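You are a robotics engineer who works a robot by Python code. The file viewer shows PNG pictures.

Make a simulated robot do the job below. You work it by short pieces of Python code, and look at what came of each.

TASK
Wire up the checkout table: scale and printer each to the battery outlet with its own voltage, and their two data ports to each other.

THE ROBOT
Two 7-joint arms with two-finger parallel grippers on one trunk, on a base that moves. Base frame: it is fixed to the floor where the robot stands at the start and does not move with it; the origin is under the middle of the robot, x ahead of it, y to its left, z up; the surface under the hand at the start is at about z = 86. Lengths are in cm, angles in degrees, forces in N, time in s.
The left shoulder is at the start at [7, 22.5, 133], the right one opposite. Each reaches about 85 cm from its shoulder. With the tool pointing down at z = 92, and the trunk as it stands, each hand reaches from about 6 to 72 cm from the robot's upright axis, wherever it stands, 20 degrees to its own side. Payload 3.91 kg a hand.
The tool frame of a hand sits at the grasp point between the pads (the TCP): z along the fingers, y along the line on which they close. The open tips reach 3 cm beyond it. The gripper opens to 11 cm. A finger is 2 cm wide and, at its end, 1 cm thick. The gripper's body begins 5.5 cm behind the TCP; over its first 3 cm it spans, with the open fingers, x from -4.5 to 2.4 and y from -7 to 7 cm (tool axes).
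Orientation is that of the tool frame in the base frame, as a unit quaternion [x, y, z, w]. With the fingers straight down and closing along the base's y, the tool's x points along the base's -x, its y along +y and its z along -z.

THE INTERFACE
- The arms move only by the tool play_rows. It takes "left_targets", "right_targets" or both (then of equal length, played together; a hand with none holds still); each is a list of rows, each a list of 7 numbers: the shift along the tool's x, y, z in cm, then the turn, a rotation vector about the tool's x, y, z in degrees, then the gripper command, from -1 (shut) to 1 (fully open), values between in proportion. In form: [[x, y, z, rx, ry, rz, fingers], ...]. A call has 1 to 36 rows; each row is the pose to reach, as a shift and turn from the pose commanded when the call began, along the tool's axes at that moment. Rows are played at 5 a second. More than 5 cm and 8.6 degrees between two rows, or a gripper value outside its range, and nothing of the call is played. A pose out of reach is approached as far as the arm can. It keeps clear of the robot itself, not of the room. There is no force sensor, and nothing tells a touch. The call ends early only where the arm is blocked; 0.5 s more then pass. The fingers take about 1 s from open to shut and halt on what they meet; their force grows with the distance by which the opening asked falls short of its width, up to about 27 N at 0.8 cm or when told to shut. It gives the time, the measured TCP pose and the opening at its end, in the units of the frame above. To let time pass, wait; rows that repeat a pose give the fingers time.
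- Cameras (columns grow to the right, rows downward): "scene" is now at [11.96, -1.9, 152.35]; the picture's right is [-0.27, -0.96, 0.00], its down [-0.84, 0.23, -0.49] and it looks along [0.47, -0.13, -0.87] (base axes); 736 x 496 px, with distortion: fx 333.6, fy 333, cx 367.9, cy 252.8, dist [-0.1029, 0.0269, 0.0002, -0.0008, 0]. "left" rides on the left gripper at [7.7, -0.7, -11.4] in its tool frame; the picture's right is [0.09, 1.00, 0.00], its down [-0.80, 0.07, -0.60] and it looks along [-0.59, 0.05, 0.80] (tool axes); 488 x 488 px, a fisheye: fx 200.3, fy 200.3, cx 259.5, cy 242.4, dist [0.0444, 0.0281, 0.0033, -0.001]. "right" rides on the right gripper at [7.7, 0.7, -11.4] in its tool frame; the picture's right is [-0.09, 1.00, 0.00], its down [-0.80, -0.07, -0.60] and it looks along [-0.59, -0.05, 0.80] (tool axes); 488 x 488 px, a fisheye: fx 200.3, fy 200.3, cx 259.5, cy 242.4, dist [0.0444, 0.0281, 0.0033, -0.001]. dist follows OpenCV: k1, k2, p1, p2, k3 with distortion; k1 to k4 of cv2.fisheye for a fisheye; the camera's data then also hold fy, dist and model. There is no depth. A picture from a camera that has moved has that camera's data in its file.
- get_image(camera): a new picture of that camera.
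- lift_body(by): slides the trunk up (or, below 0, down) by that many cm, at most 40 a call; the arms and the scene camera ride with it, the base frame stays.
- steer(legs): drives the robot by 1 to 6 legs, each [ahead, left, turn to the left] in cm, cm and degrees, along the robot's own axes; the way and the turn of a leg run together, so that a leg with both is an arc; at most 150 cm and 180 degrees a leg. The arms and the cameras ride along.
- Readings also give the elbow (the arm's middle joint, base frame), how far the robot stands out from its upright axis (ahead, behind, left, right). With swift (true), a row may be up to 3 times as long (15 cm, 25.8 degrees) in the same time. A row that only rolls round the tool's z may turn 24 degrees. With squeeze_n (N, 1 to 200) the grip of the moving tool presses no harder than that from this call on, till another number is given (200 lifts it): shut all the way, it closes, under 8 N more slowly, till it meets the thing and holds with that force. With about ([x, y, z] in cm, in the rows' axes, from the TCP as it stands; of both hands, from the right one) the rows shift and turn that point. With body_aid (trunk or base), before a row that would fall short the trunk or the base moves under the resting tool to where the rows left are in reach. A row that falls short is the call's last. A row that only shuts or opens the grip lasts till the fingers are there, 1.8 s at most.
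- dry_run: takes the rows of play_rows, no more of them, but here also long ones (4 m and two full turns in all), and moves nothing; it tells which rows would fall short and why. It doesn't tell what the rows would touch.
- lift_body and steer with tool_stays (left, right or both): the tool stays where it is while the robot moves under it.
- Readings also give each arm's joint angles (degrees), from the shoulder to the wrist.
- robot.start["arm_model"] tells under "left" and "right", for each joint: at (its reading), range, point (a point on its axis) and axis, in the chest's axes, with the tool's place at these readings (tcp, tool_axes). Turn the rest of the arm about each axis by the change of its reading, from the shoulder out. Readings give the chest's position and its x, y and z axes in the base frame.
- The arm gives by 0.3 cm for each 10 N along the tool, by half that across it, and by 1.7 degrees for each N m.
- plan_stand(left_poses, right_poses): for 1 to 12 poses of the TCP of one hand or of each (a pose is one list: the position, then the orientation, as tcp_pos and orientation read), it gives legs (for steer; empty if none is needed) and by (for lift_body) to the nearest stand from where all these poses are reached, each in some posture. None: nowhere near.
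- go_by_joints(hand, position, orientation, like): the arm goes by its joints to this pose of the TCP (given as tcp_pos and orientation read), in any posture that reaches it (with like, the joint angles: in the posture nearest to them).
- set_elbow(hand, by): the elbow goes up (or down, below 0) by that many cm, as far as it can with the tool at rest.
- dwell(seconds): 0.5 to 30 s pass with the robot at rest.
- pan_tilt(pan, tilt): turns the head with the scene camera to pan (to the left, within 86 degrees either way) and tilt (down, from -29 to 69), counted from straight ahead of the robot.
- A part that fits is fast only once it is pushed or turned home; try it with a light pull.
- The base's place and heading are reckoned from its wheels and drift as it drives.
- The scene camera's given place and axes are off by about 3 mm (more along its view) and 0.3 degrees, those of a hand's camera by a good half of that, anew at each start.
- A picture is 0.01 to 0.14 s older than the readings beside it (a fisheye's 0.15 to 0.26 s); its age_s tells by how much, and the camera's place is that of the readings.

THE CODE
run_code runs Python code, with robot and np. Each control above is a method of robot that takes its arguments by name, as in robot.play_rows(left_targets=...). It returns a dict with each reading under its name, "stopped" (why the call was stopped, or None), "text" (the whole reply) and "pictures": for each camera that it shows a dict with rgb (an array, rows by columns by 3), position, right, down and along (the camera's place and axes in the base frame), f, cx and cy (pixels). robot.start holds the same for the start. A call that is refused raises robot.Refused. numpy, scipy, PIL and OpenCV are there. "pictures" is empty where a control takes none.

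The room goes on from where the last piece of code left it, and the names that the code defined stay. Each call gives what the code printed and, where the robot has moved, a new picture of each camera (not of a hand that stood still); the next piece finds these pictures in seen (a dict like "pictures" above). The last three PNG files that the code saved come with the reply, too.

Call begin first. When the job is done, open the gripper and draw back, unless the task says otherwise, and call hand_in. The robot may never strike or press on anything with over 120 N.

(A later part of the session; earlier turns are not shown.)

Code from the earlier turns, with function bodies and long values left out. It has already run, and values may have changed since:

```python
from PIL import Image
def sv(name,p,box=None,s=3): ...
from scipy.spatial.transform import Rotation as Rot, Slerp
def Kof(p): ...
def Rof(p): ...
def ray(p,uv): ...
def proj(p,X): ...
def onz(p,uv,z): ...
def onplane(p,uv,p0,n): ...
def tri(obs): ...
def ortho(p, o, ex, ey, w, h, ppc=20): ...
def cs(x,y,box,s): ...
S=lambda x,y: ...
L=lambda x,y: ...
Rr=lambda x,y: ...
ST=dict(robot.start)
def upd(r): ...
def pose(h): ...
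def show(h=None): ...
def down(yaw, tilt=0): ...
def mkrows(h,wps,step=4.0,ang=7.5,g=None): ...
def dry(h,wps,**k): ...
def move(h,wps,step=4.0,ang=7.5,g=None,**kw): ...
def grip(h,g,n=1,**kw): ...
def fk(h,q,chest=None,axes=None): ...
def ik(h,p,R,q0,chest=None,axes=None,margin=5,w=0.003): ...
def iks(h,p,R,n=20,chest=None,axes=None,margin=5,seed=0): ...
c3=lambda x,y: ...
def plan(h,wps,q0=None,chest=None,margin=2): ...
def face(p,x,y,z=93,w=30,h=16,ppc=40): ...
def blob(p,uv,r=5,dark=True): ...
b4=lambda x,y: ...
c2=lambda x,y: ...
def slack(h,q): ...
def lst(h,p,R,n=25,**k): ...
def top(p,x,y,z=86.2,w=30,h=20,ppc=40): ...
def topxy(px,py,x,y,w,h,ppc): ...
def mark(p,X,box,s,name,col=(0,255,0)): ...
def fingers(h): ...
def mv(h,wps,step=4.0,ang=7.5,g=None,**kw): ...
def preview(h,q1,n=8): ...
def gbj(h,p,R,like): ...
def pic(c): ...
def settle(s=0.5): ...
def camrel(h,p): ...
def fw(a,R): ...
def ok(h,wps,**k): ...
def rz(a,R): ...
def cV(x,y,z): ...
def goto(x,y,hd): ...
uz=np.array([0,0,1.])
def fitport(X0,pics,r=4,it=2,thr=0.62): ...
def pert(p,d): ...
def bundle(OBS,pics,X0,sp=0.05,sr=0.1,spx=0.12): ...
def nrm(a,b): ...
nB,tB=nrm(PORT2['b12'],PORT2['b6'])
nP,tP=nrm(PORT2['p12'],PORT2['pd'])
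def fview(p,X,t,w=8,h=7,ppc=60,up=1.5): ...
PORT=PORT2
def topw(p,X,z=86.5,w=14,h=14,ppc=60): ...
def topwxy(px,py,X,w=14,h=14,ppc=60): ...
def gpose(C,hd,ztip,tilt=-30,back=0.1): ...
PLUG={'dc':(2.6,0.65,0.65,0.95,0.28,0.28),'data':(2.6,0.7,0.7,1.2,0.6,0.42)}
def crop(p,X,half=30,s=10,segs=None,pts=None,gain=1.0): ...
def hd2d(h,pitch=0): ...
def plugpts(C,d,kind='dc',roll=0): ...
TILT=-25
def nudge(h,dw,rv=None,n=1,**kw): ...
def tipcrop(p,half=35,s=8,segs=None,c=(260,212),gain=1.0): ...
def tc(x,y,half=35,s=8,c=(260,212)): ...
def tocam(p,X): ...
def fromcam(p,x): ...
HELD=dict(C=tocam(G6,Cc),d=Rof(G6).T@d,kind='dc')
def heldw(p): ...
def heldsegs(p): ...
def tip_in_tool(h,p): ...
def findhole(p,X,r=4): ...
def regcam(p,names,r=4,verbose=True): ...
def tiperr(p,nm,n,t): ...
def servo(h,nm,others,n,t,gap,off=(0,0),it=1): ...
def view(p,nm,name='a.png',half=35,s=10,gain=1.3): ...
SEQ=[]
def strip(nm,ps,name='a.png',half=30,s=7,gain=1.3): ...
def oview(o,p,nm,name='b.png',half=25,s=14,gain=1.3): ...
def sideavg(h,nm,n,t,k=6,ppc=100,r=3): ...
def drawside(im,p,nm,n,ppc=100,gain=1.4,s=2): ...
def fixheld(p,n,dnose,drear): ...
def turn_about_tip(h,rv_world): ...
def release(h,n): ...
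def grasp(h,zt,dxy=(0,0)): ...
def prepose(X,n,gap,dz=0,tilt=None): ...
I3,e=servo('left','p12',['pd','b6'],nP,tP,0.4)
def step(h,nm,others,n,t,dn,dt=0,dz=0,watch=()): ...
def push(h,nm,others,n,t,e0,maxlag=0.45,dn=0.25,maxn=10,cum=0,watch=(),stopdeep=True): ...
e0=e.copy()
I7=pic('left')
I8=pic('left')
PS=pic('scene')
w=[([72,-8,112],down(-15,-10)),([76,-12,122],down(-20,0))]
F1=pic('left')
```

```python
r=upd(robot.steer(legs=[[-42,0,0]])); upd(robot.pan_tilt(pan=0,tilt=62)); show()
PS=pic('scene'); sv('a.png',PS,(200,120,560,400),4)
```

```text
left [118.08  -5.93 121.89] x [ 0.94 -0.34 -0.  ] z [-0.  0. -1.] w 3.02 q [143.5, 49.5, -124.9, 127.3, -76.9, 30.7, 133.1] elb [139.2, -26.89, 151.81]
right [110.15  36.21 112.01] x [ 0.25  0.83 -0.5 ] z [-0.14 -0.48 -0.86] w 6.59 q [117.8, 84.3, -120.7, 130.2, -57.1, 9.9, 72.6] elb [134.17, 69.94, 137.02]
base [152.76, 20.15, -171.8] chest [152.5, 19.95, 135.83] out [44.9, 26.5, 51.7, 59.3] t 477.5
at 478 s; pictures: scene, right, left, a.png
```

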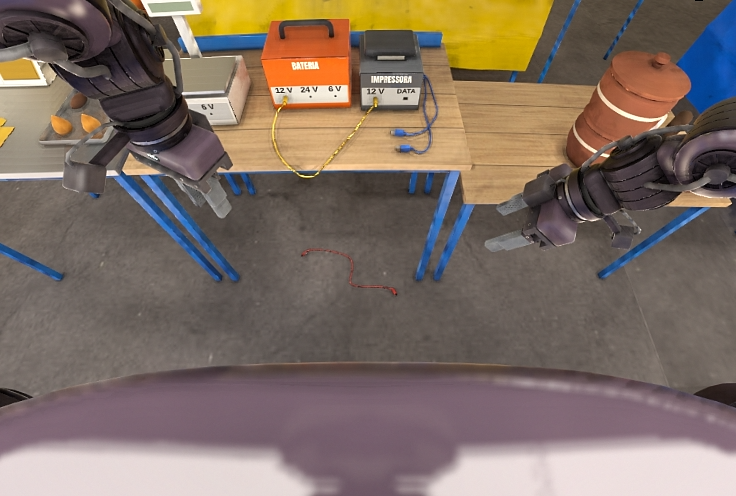

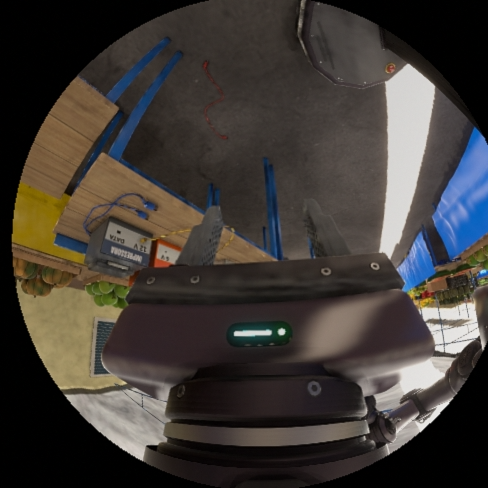

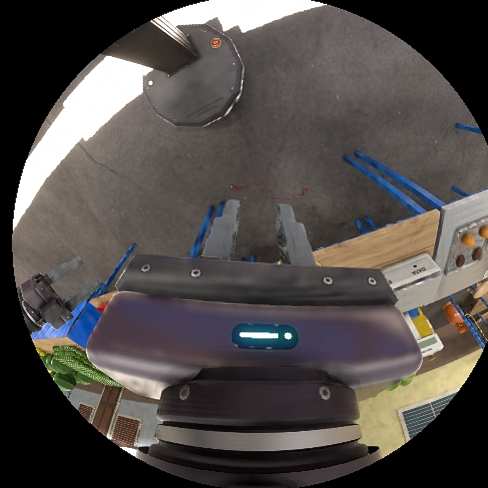

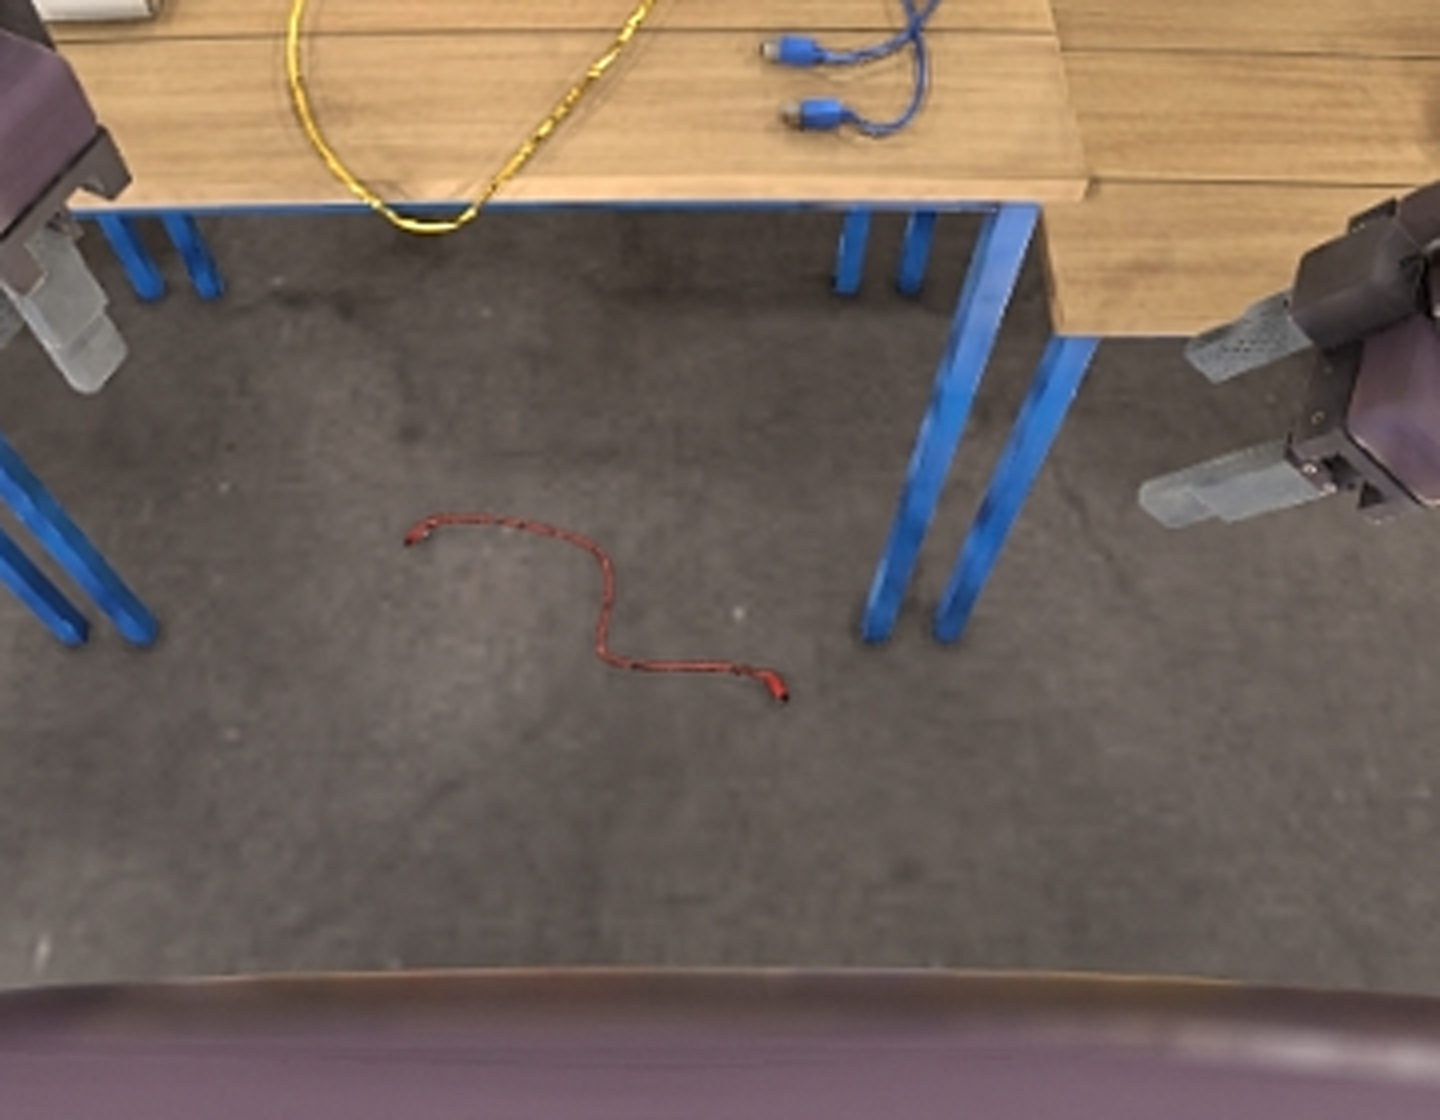

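```python
for uv in [(768,677),(785,698),(432,522),(408,545)]: print(onz(PS,cs(*uv,(200,120),4),0.6))
print('legs',onz(PS,cs(877,640,(200,120),4),0),onz(PS,cs(947,640,(200,120),4),0))
def rel(a,l,z):
    X,Y,H=ST['robot x, y, heading']; return np.array([X,Y,0])+Rot.from_euler('z',H,degrees=True).apply([a,l,0])+uz*z
ch=np.array([119.7,34,56.]); pg,Rg=gpose([79,22.5],30,0.5,TILT)
lst('left',pg,Rg,chest=ch); lst('left',pg+uz*12,Rg,chest=ch);
wl=[(rel(45,20,116),down(-90,0)),(rel(45,12,108),down(-150,-15))]
wr=[(rel(34,-36,108),down(80,-10)),(rel(24,-45,102),down(90,0))]
plan('left',wl); plan('right',wr); print(ok('left',wl)); print(ok('right',wr))
```

```text
[78.64 21.13  0.6 ]
[81.11 23.51  0.6 ]
[ 63.15 -25.12   0.6 ]
[ 66.94 -27.47   0.6 ]
legs [71.48 34.26  0.  ] [70.24 43.09  0.  ]
left [77.82 21.82  3.22]
   [  26.  -13.   14.   45.  -71. -101.  -89.] 10 [100.9   14.89  30.62]
   [  15.  -14.   -2.   64.   -6. -102. -144.] 9 [105.96  16.75  28.49]
   [ 58.   6. -88.  39. -79.   2. -38.] 5 [91.4   5.77 40.13]
   [  22.  -14.  -15.   54.   54. -102.  167.] 5 [103.02  16.56  29.75]
   [  79.    2. -142.   59.  -38.   39.    1.] 5 [87.48  6.78 48.95]
   [  22.  -14.  -15.   54.   54. -102.  167.] 5 [103.01  16.56  29.76]
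   [ 58.   6. -88.  39. -79.   2. -38.] 5 [91.4   5.77 40.13]
left [77.82 21.82 15.22]
   [  76.   18. -100.   70.  -79.   16.  -16.] 5 [89.54 -0.6  48.75]
   [ 100.    8. -142.   81.  -36.   41.   11.] 5 [87.43  3.72 59.73]
   [  76.   18. -100.   70.  -79.   17.  -16.] 5 [89.54 -0.6  48.75]
   [  76.   18. -100.   70.  -79.   17.  -16.] 5 [89.54 -0.59 48.75]
   [  76.   18. -100.   70.  -79.   16.  -16.] 5 [89.55 -0.6  48.74]
   [  76.   18. -100.   70.  -79.   17.  -16.] 5 [89.54 -0.59 48.75]
[111.07  -6.06 116.  ] [ 136.   36. -137.  113.  -62.   27.   60.] 0.0 elb [133.26 -22.28 152.89] j5 [114.02  -4.39 141.68] j6 [111.06  -6.06 135.  ]
[109.93   1.85 108.  ] [ 123.   18. -142.  100.  -43.   40.   10.] 0.0 elb [125.65 -15.09 150.33] j5 [108.72   0.22 133.15] j6 [105.66  -0.59 126.35]
[113.97  50.93 108.  ] [ 116.   95. -119.  124.  -82.    4.   48.] 0.0 elb [138.82  70.96 134.74] j5 [115.08  55.08 134.13] j6 [114.55  54.18 126.71]
[122.59  61.27 102.  ] [ 103.  115. -115.  124.  -82.  -12.   18.] 0.0 elb [149.3   70.4  132.64] j5 [122.12  62.72 128.34] j6 [122.59  61.27 121.  ]
every row is in reach
every row is in reach
at 478 s; pictures: scene
```

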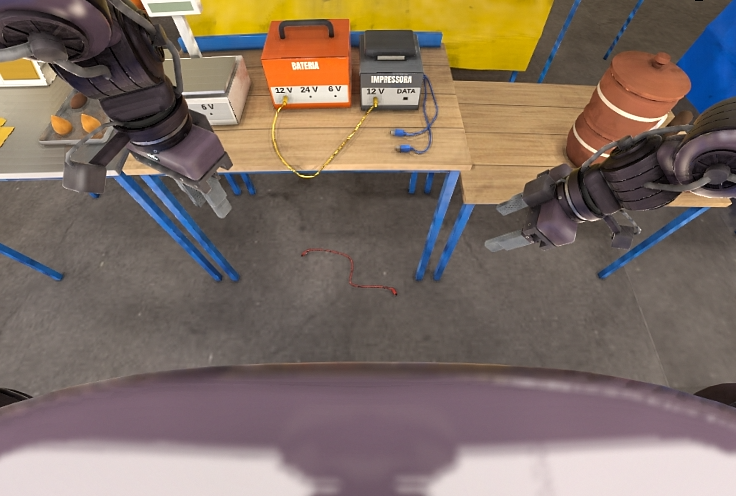

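```python
mv('left',wl); mv('right',wr)
upd(robot.lift_body(by=-40)); upd(robot.lift_body(by=-39)); upd(robot.pan_tilt(pan=10,tilt=40)); show()
```

```text
left [109.76   1.72  28.95] x [-0.84 -0.48 -0.26] z [ 0.22  0.13 -0.97] w 3.02 q [113.2, 26.5, -126.1, 97.4, -62.0, 32.2, 0.7] elb [125.27, -18.62, 66.64]
right [122.97  61.01  22.9 ] x [0. 1. 0.] z [ 0.  0. -1.] w 6.59 q [81.8, 113.0, -100.8, 126.8, -73.1, -8.6, 20.4] elb [148.77, 70.68, 57.78]
base [152.75, 20.15, -171.8] chest [152.76, 19.91, 56.91] out [57.5, 26.5, 42.1, 57.1] t 497.0
at 497 s; pictures: scene, right, left
```

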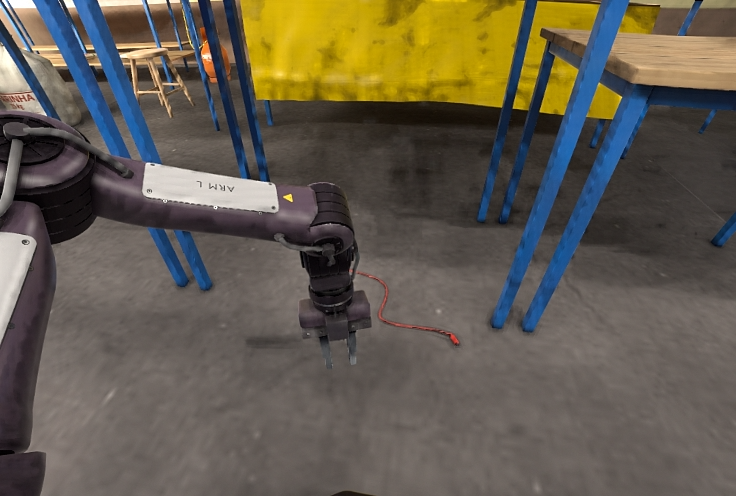

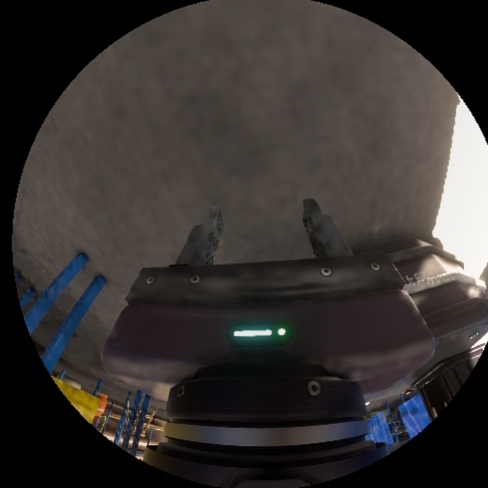

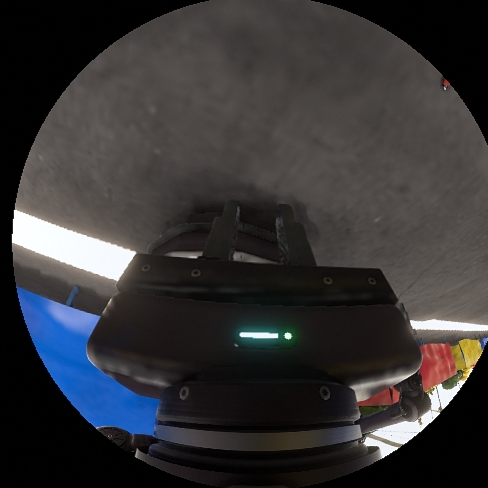

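```python
goto(122,28,188.2); show()
C=np.array([79.8,22.3,0.6]); HD=44
pg,Rg=gpose(C,HD,0.5,TILT,0.05)
w=[(pg+uz*16,Rg),(pg+uz*7,Rg)]
plan('left',w+[(pg,Rg)]); print(ok('left',w+[(pg,Rg)]))
```

```text
left [79.32  9.75 28.96] x [-0.84 -0.48 -0.26] z [ 0.22  0.13 -0.97] w 3.02 q [113.2, 26.5, -126.1, 97.4, -62.0, 32.1, 0.7] elb [94.67, -10.5, 66.38]
right [92.47 69.07 22.94] x [0. 1. 0.] z [-0.  0. -1.] w 6.59 q [81.8, 113.1, -100.8, 126.8, -73.0, -8.6, 20.4] elb [118.38, 78.73, 58.05]
base [122.53, 27.83, -171.6] chest [122.27, 27.9, 56.91] out [57.5, 26.5, 42.1, 57.1] t 499.4
[78.85 21.38 19.22] [  92.   12. -120.   79.  -54.   32.   16.] 0.0 elb [90.23 -4.12 57.19] j5 [74.41 15.54 43.81] j6 [73.06 15.82 36.44]
[78.85 21.38 10.22] [  82.    6. -126.   66.  -48.   31.   12.] 0.0 elb [89.98 -1.17 51.59] j5 [74.14 15.72 34.86] j6 [73.06 15.82 27.44]
[78.85 21.38  3.22] [  72.   -1. -131.   51.  -43.   34.    9.] 0.0 elb [90.83  2.4  46.68] j5 [74.33 16.13 27.82] j6 [73.06 15.82 20.44]
every row is in reach
at 499 s; pictures: scene, right, left
```

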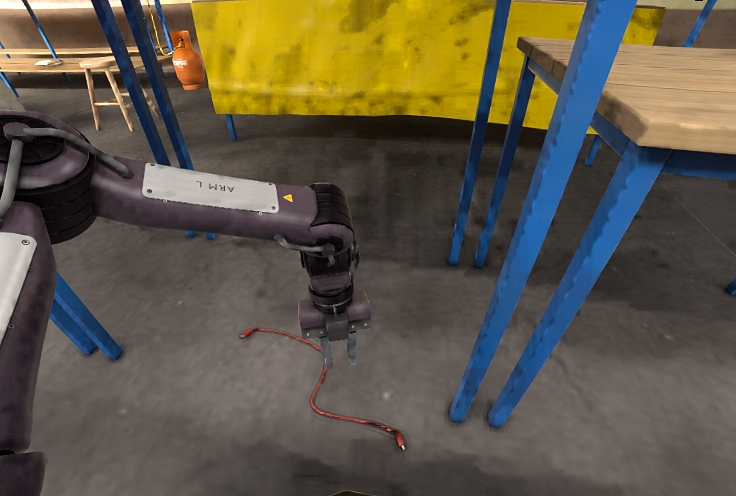

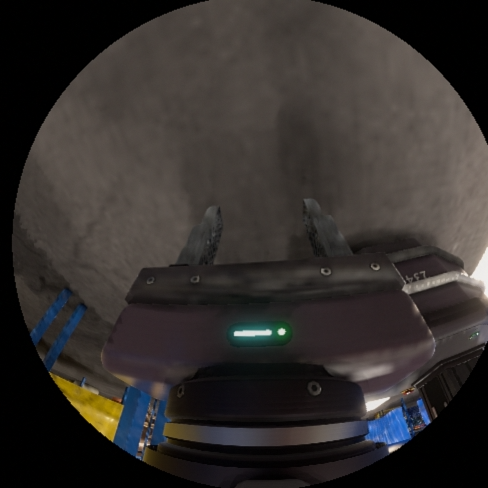

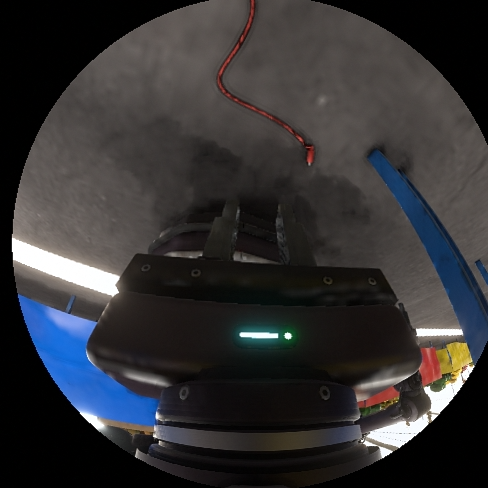

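```python
Fa=pic('left'); PS=pic('scene')
print(tri([(Fa,(310,155)),(PS,(400.5,440))]))
C=onz(Fa,(310,155),0.6); print(C)
pg,Rg=gpose(C,34,0.5,TILT,0.05)
mv('left',[(pg+uz*16,Rg),(pg+uz*7,Rg)],step=2.5); settle(); show('left')
G1=pic('left'); sv('a.png',np.hstack([topw(Fa,C,0.55,10,10,70),topw(G1,C,0.55,10,10,70)]),None,1)
```

```text
(array([80.27, 22.66,  0.37]), [0.77, 0.73])
[80.29 22.41  0.6 ]
left [79.13 21.69 10.35] x [-0.75 -0.5  -0.42] z [ 0.35  0.24 -0.91] w 3.02 q [83.9, 2.7, -128.6, 65.4, -49.3, 34.2, 4.7] elb [89.17, 0.27, 52.51]
base [122.51, 27.84, -171.6] chest [122.22, 28.06, 56.75] out [57.0, 26.5, 30.1, 57.1] t 503.1
at 503 s; pictures: scene, left, a.png
```

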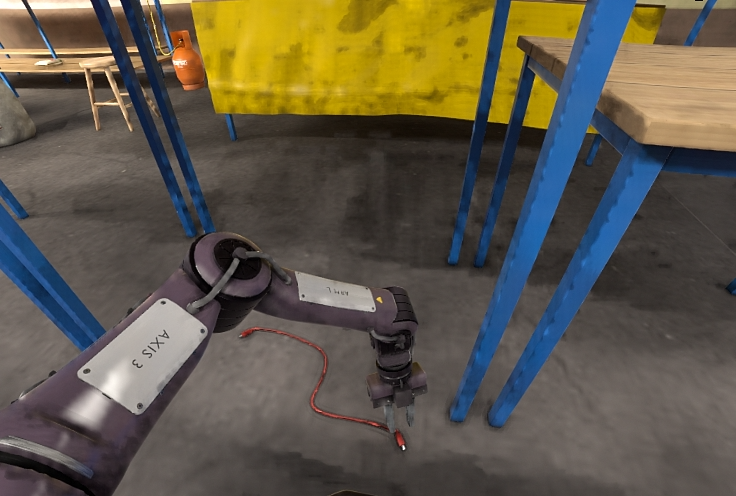

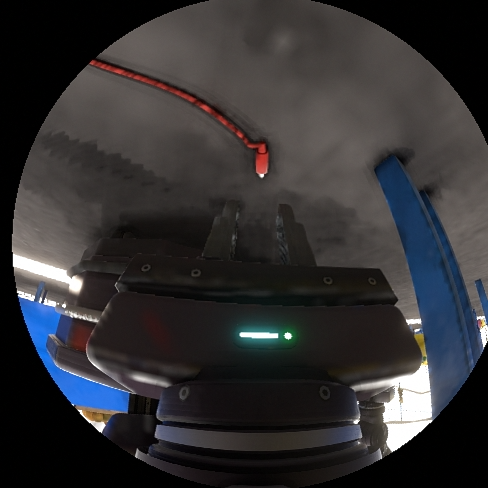

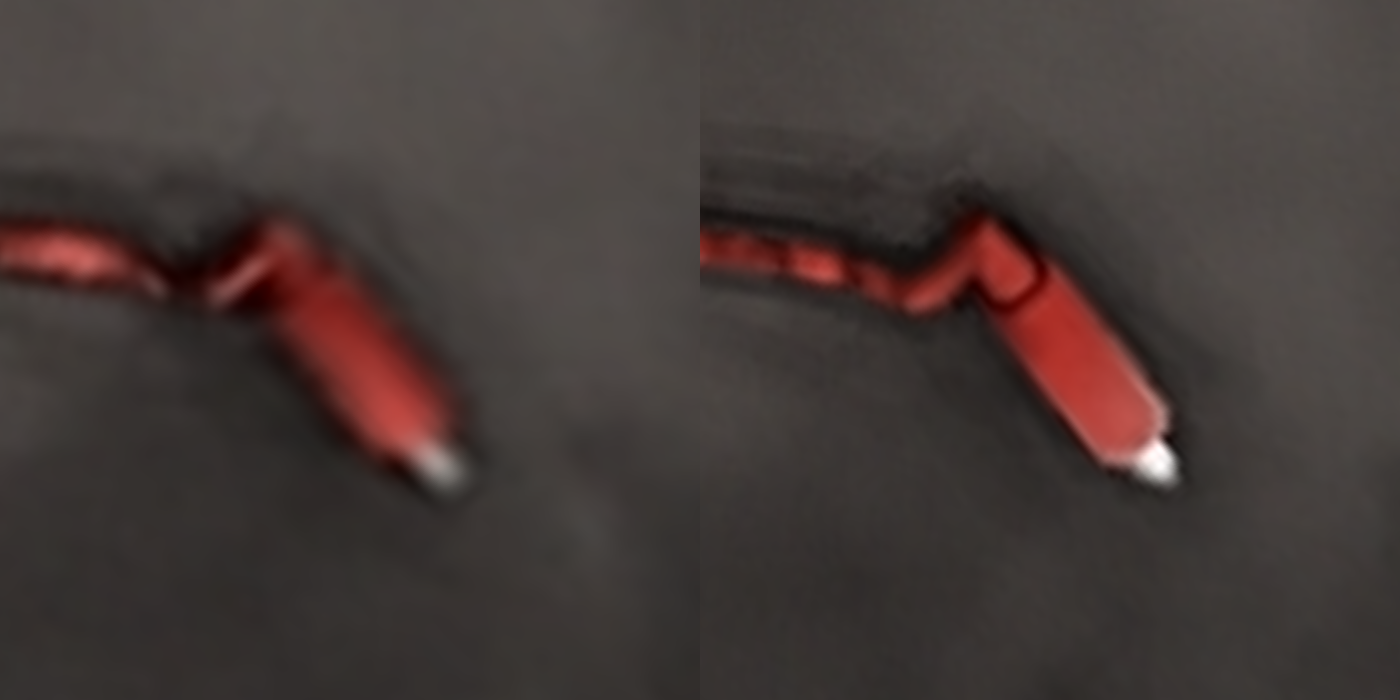

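```python
C=np.array([80.39,22.8,0.5]); HD=37
pg,Rg=gpose(C,HD,0.45,TILT,0.1)
mv('left',[(pg+[0,0,1.2],Rg)],step=1.5); settle(); show('left')
G2=pic('left'); sg=plugpts(C,hd2d(HD))
for dz in (-0.6,-0.3,-0.25,-0.2):
    nudge('left',[0,0,dz]); print(pose('left')[0])
G3=pic('left')
Image.fromarray(np.hstack([crop(G2,C,25,11,sg,gain=1.2),tipcrop(G3,25,11,heldsegs(G3),gain=1.2),tipcrop(G3,25,11,gain=1.2)])).save('a.png')
```

```text
left [79.18 22.13  4.26] x [-0.72 -0.55 -0.42] z [ 0.34  0.25 -0.91] w 3.02 q [74.0, -1.0, -128.6, 53.0, -48.7, 32.9, 2.1] elb [90.01, 2.81, 47.19]
base [122.51, 27.84, -171.6] chest [122.22, 28.06, 56.71] out [56.6, 26.5, 28.9, 57.1] t 504.9
[79.12 22.18  3.69]
[79.23 21.94  3.51]
[79.27 22.19  3.09]
[79.23 22.18  3.06]
at 509 s; pictures: scene, left, a.png
```

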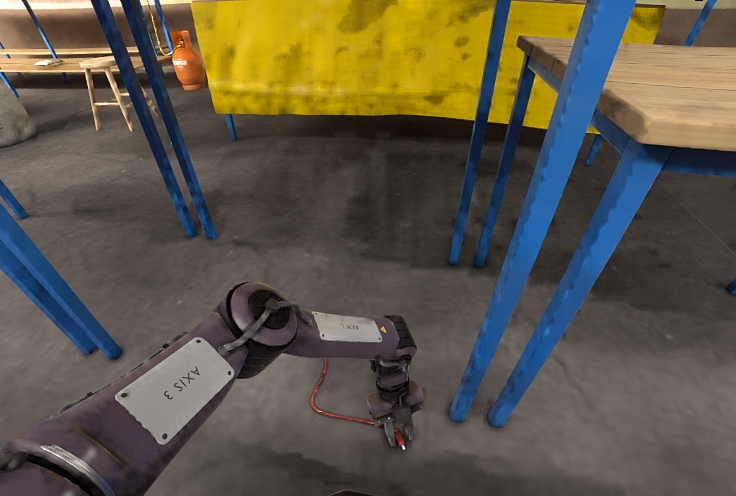

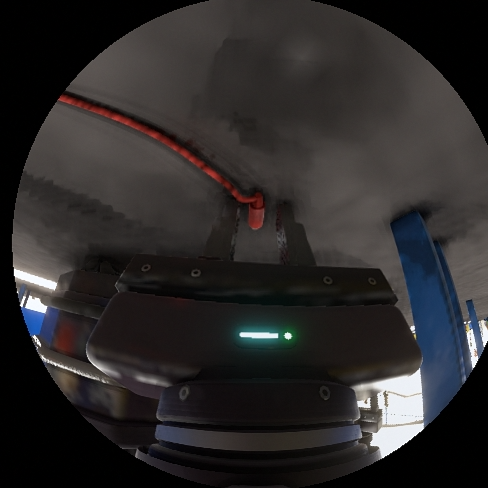

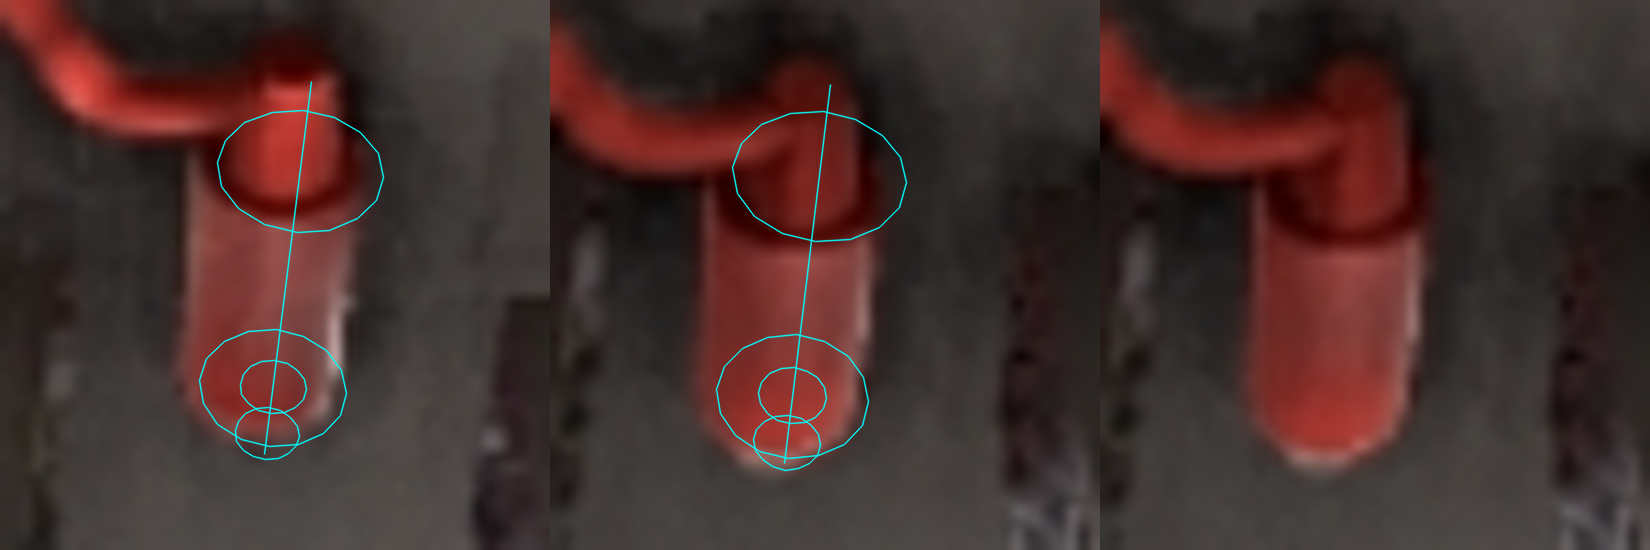

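```python
nudge('left',[0,0,0.13]); grip('left',-1,2); settle(); show('left'); G6=pic('left')
nudge('left',[0,0,5],n=3); G7=pic('left'); print(ST['left_grip_width'])
Image.fromarray(np.hstack([tipcrop(G6,25,11,gain=1.4),tipcrop(G7,25,11,heldsegs(G7),gain=1.4),tipcrop(G7,25,11,gain=1.4)])).save('a.png')
```

```text
left [79.09 22.09  3.15] x [-0.72 -0.55 -0.42] z [ 0.34  0.26 -0.91] w 1.12 q [72.0, -2.7, -129.9, 49.0, -48.0, 34.3, 1.2] elb [90.47, 3.72, 46.2]
base [122.51, 27.84, -171.6] chest [122.23, 28.06, 56.71] out [56.8, 26.5, 28.8, 57.1] t 511.5
1.12
at 513 s; pictures: scene, left, a.png
```

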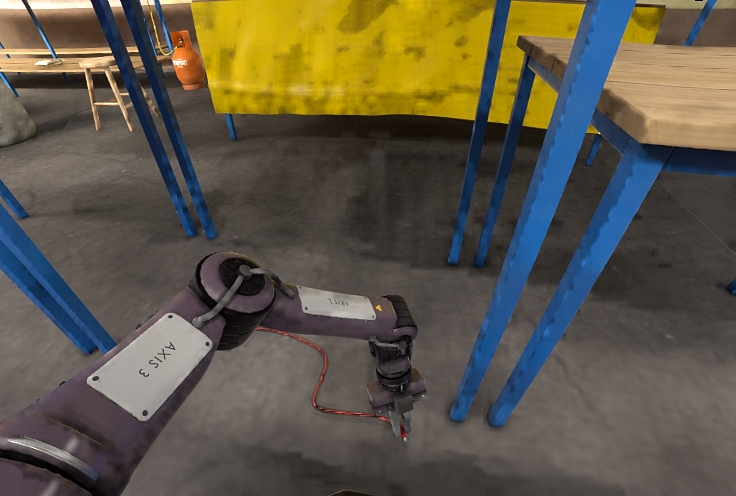

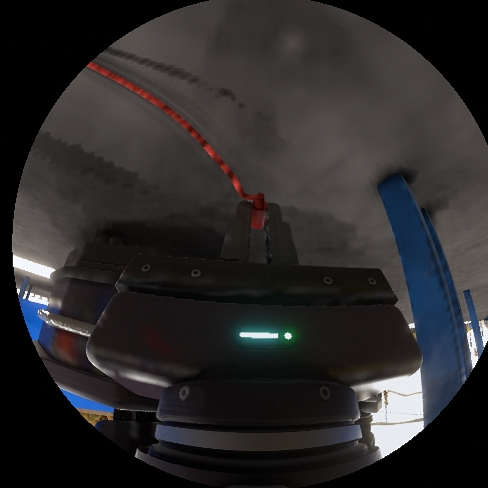

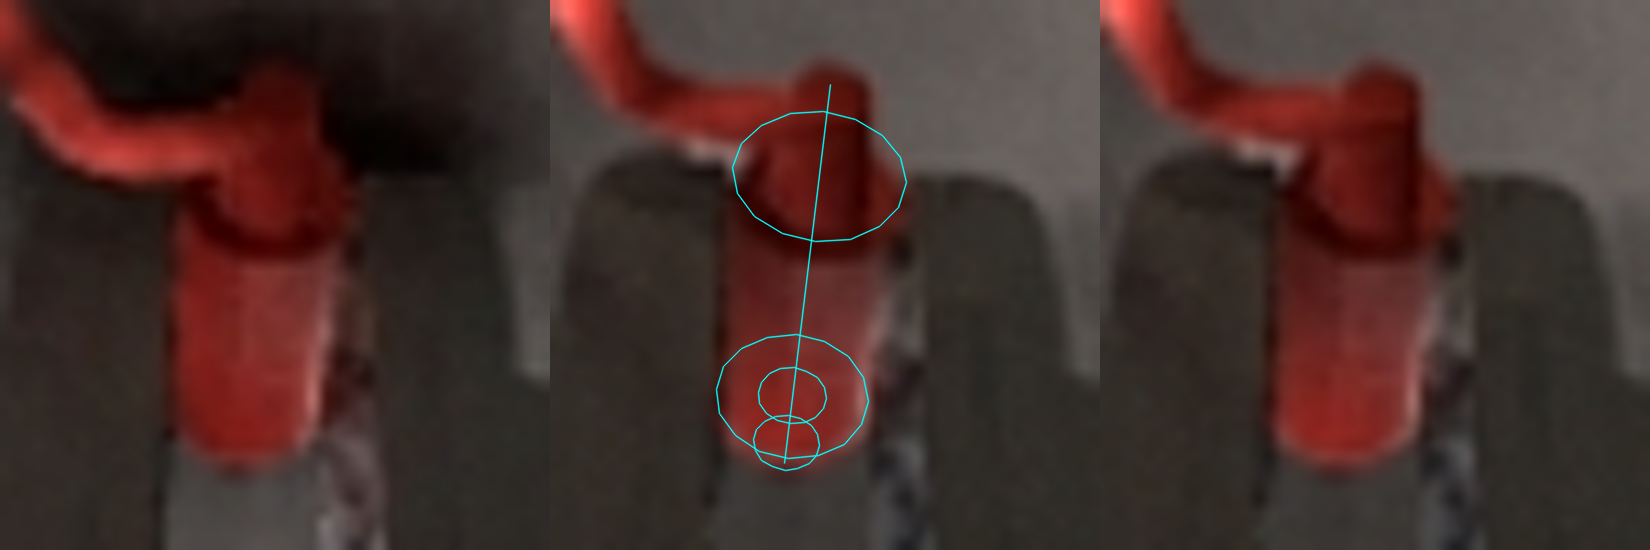

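```python
mv('left',[([78,15,26],down(-140,-15))],step=2)
upd(robot.steer(legs=[[-36,0,0]])); show('left')
upd(robot.pan_tilt(pan=5,tilt=45)); sv('a.png',pic('scene'),None,1.5)
upd(robot.lift_body(by=40)); upd(robot.lift_body(by=40)); upd(robot.lift_body(by=6)); settle(1); show()
```

```text
left [113.63  20.    25.85] x [-0.74 -0.62 -0.26] z [ 0.19  0.17 -0.97] w 1.12 q [101.6, 22.9, -115.3, 91.9, -65.5, 24.5, 11.2] elb [127.81, -4.1, 61.26]
base [157.86, 32.96, -171.6] chest [157.58, 33.05, 56.65] out [56.9, 26.5, 40.0, 57.1] t 517.9
left [113.51  20.2  111.87] x [-0.74 -0.62 -0.26] z [ 0.19  0.17 -0.97] w 1.12 q [102.1, 23.2, -115.4, 92.8, -65.3, 24.5, 11.7] elb [128.03, -4.53, 147.42]
right [127.73  74.14 108.92] x [0. 1. 0.] z [-0.  0. -1.] w 6.59 q [81.1, 113.7, -99.5, 127.5, -73.5, -8.1, 20.6] elb [153.74, 83.46, 143.56]
base [157.88, 32.97, -171.5] chest [157.32, 33.18, 142.43] out [56.9, 26.5, 40.0, 57.1] t 532.7
at 533 s; pictures: scene, right, left, a.png
```

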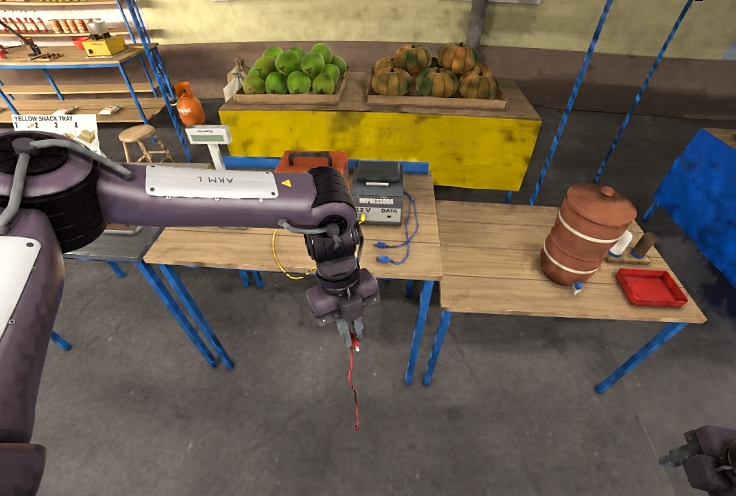

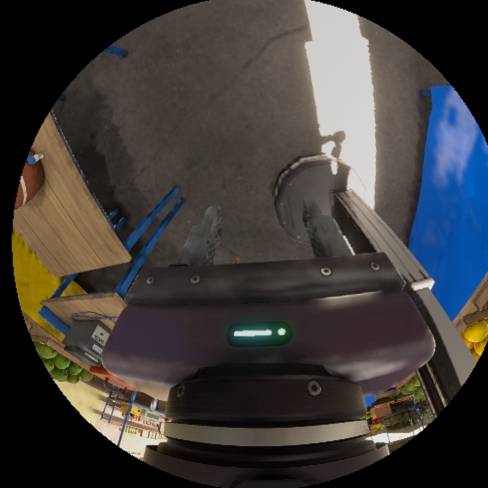

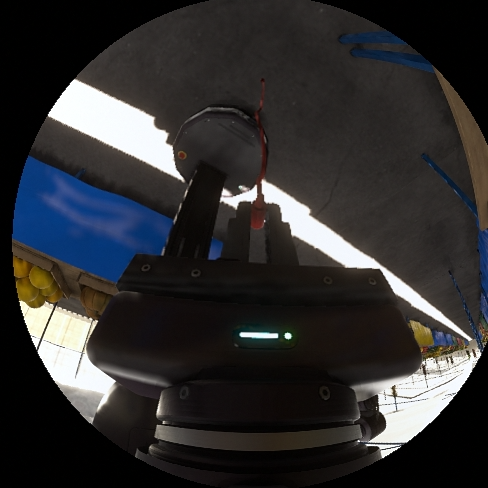

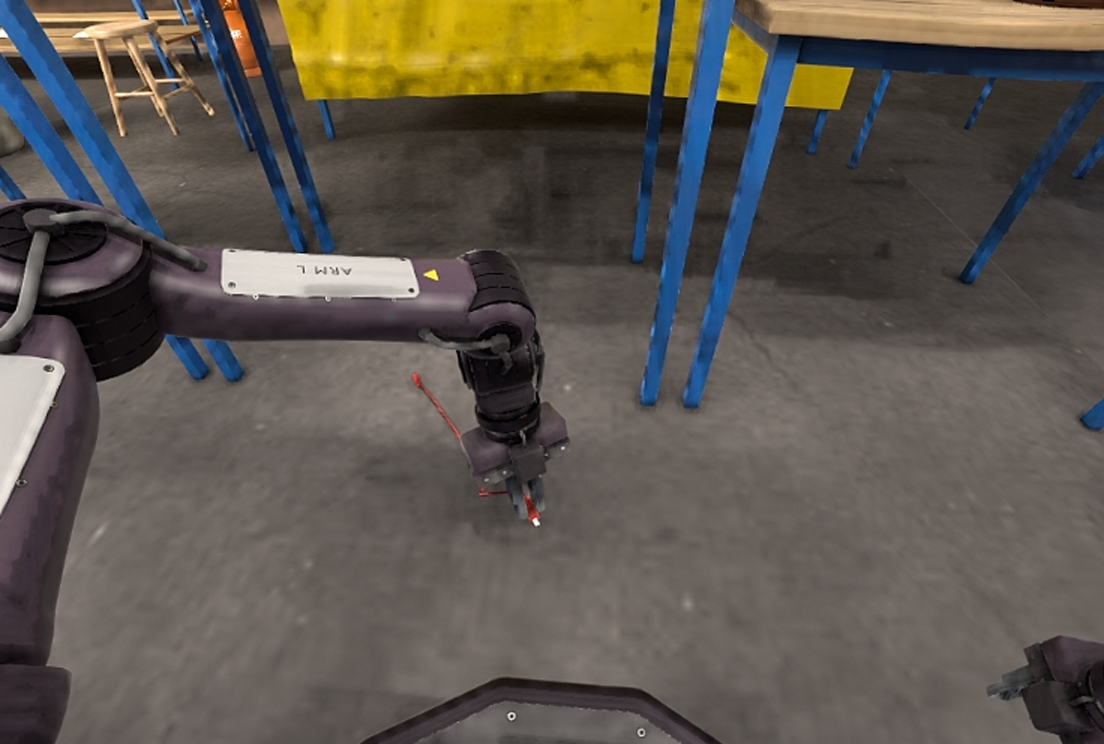

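```python
wl=[(rel(48,15,122),down(-70,-10)),(rel(48,14,136),down(-10,-35)),(rel(48,12,160),down(8,-80))]
wr=[(rel(30,-40,116),down(80,0)),(rel(38,-32,125),down(70,-10))]
plan('left',wl); print(ok('left',wl)); print(ok('right',wr))
mv('right',wr)
mv('left',wl[:2],step=2.5,ang=6); mv('left',wl[2:],step=2,ang=5); settle(2); show()
upd(robot.pan_tilt(pan=5,tilt=45))
```

```text
[112.62  11.04 122.  ] [ 111.   44. -106.  105.  -75.   17.   74.] 0.0 elb [135.6  -12.58 150.01] j5 [115.91   8.02 147.89] j6 [113.73   7.94 140.71]
[112.48  12.03 136.  ] [122.  54. -92. 125. -78.   0. 146.] 0.0 elb [141.1  -15.21 152.73] j5 [127.49   9.41 157.68] j6 [123.2   10.13 151.57]
[112.18  14.01 160.  ] [152.  43. -95. 124. -82. -21. 170.] 0.62 elb [145.7  -10.39 163.03] j5 [136.97  16.47 167.35] j6 [130.51  16.09 163.56]
every row is in reach
every row is in reach
left [112.31  13.9  160.  ] x [ 0.17  0.02 -0.99] z [-0.98 -0.14 -0.17] w 1.13 q [152.5, 41.4, -94.5, 125.3, -84.2, -20.2, 173.1] elb [145.23, -10.17, 163.59]
right [115.64  58.79 124.97] x [ 0.34  0.93 -0.17] z [-0.06 -0.16 -0.98] w 6.59 q [-6.5, 113.2, 13.1, 127.4, -69.4, 24.4, 75.7] elb [140.43, 81.08, 154.55]
base [157.88, 32.97, -171.5] chest [157.44, 32.95, 142.59] out [50.9, 26.5, 47.2, 58.0] t 546.2
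at 547 s; pictures: scene, right, left
```

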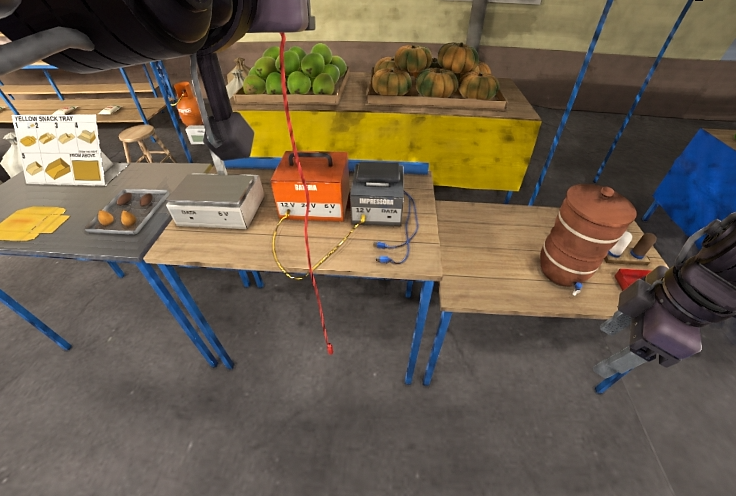

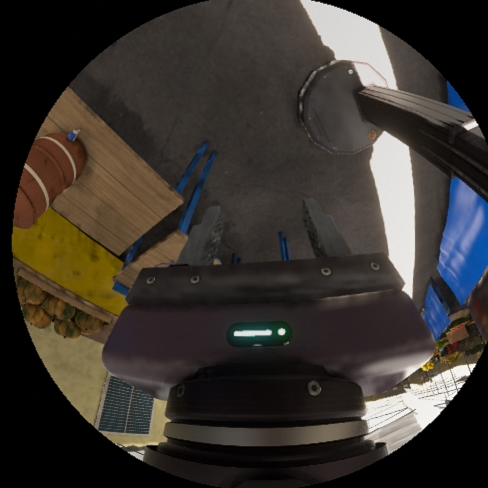

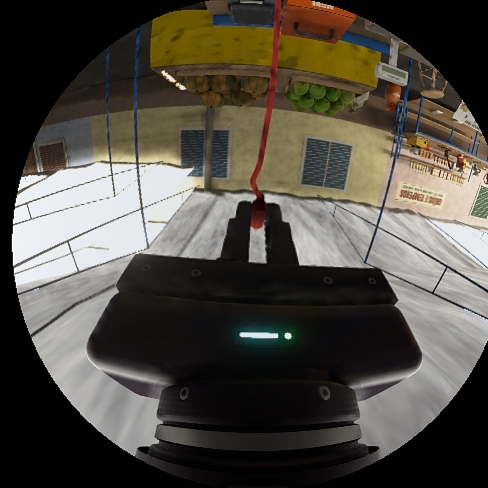

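```python
wl=[(rel(52,-8,160),down(-22,-75))]
print(ok('left',wl)); mv('left',wl,step=1.5,ang=4)
goto(134,-6,188.4); settle(2); goto(125,-7,188.4); settle(4); show()
upd(robot.pan_tilt(pan=10,tilt=50)); PS=pic('scene'); sv('a.png',PS,(180,120,560,400),4)
```

```text
every row is in reach
left [ 72.46  -7.17 159.95] x [ 0.24 -0.09 -0.97] z [-0.9   0.36 -0.26] w 1.12 q [140.1, 25.5, -92.7, 105.7, -53.7, -15.2, 151.0] elb [105.24, -44.25, 164.19]
right [ 82.69  18.65 124.83] x [ 0.34  0.92 -0.18] z [-0.06 -0.17 -0.98] w 6.59 q [-6.6, 113.1, 13.0, 127.5, -69.4, 24.2, 75.8] elb [107.72, 40.73, 154.54]
base [125.24, -7.11, -172.0] chest [124.5, -7.2, 142.82] out [55.5, 26.5, 39.3, 58.1] t 563.0
at 564 s; pictures: scene, right, left, a.png
```

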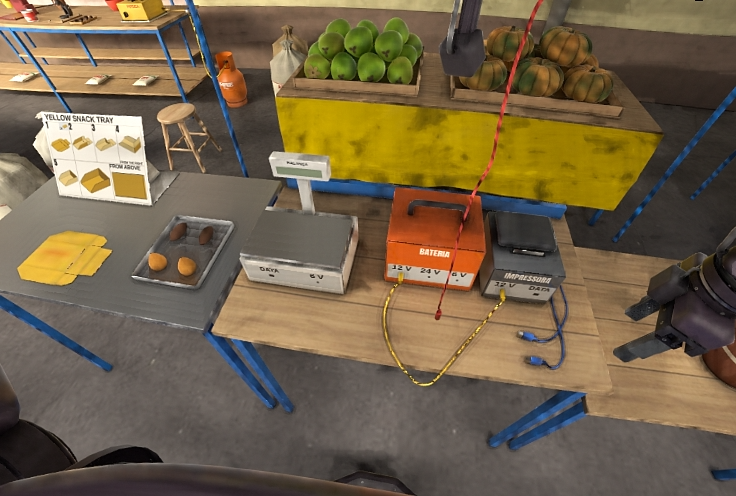

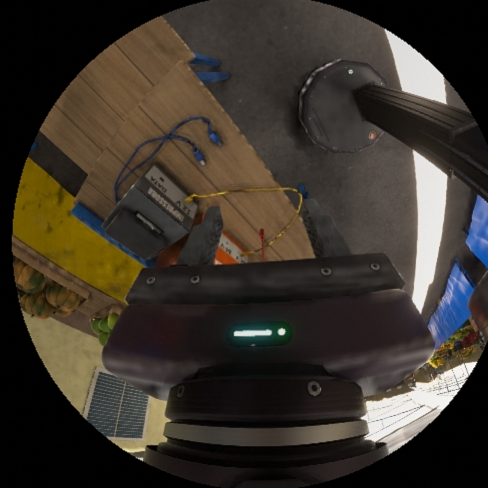

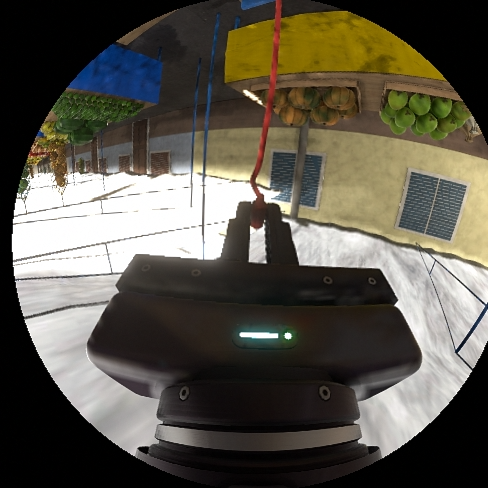

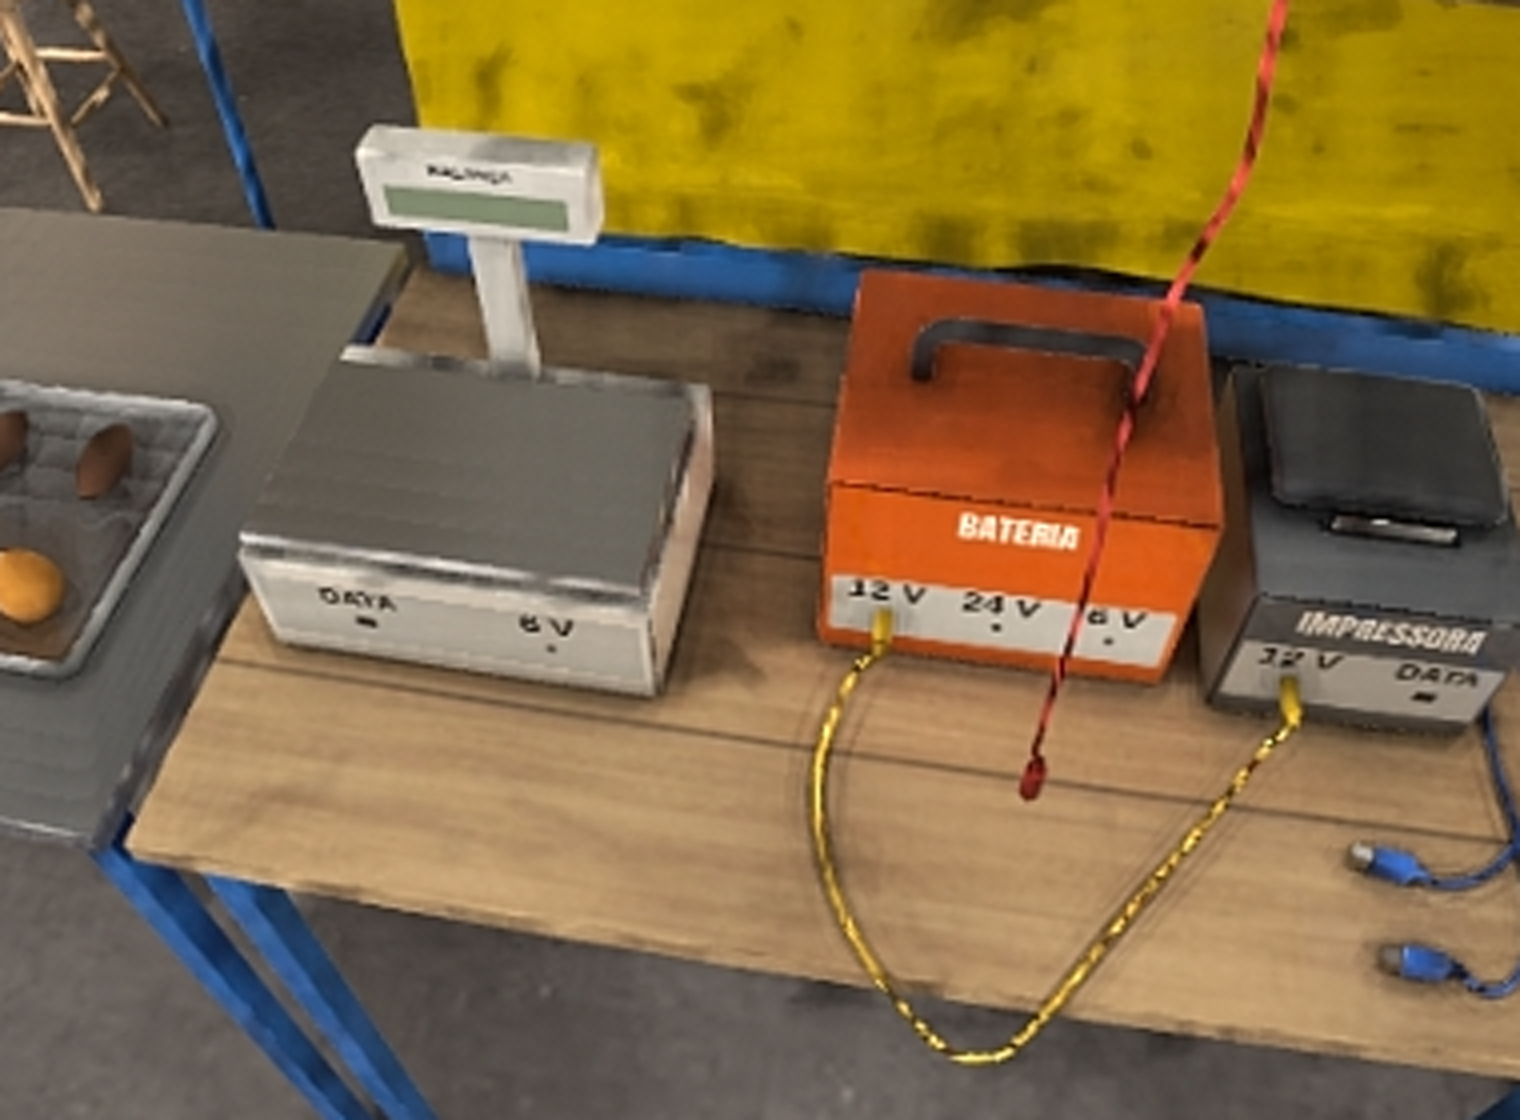

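```python
c4=lambda x,y:cs(x,y,(180,120),4)
for n,uv in dict(sd=(367,622),s6=(551,649),b24=(997,627),b6=(1108,641),pd=(1424,696)).items(): print(n,onz(PS,c4(*uv),90.3),PORT.get(n))
print(tri([(PS,c4(1031,790)),(seen['right'],(263,231))]))
wl=[([71,-4,154],down(-25,-72)),([71,-6,148],down(-28,-70)),([71,-13,143],down(-30,-66))]
print(ok('left',wl)); mv('left',wl,step=0.9,ang=3); settle(1)
PS=pic('scene'); sv('a.png',PS,(180,120,560,400),4)
```

```text
sd [ 70.31 -51.91  90.3 ] None
s6 [ 68.37 -39.07  90.3 ] None
b24 [ 57.32 -11.22  90.3 ] [ 56.98 -10.43  90.21]
b6 [56.13 -3.84 90.3 ] [55.87 -3.01 90.26]
pd [54.07 17.17 90.3 ] [54.26 17.74 90.39]
(array([72.32, -6.87, 95.64]), [1.07, 0.91])
every row is in reach
at 571 s; pictures: scene, left, a.png
```

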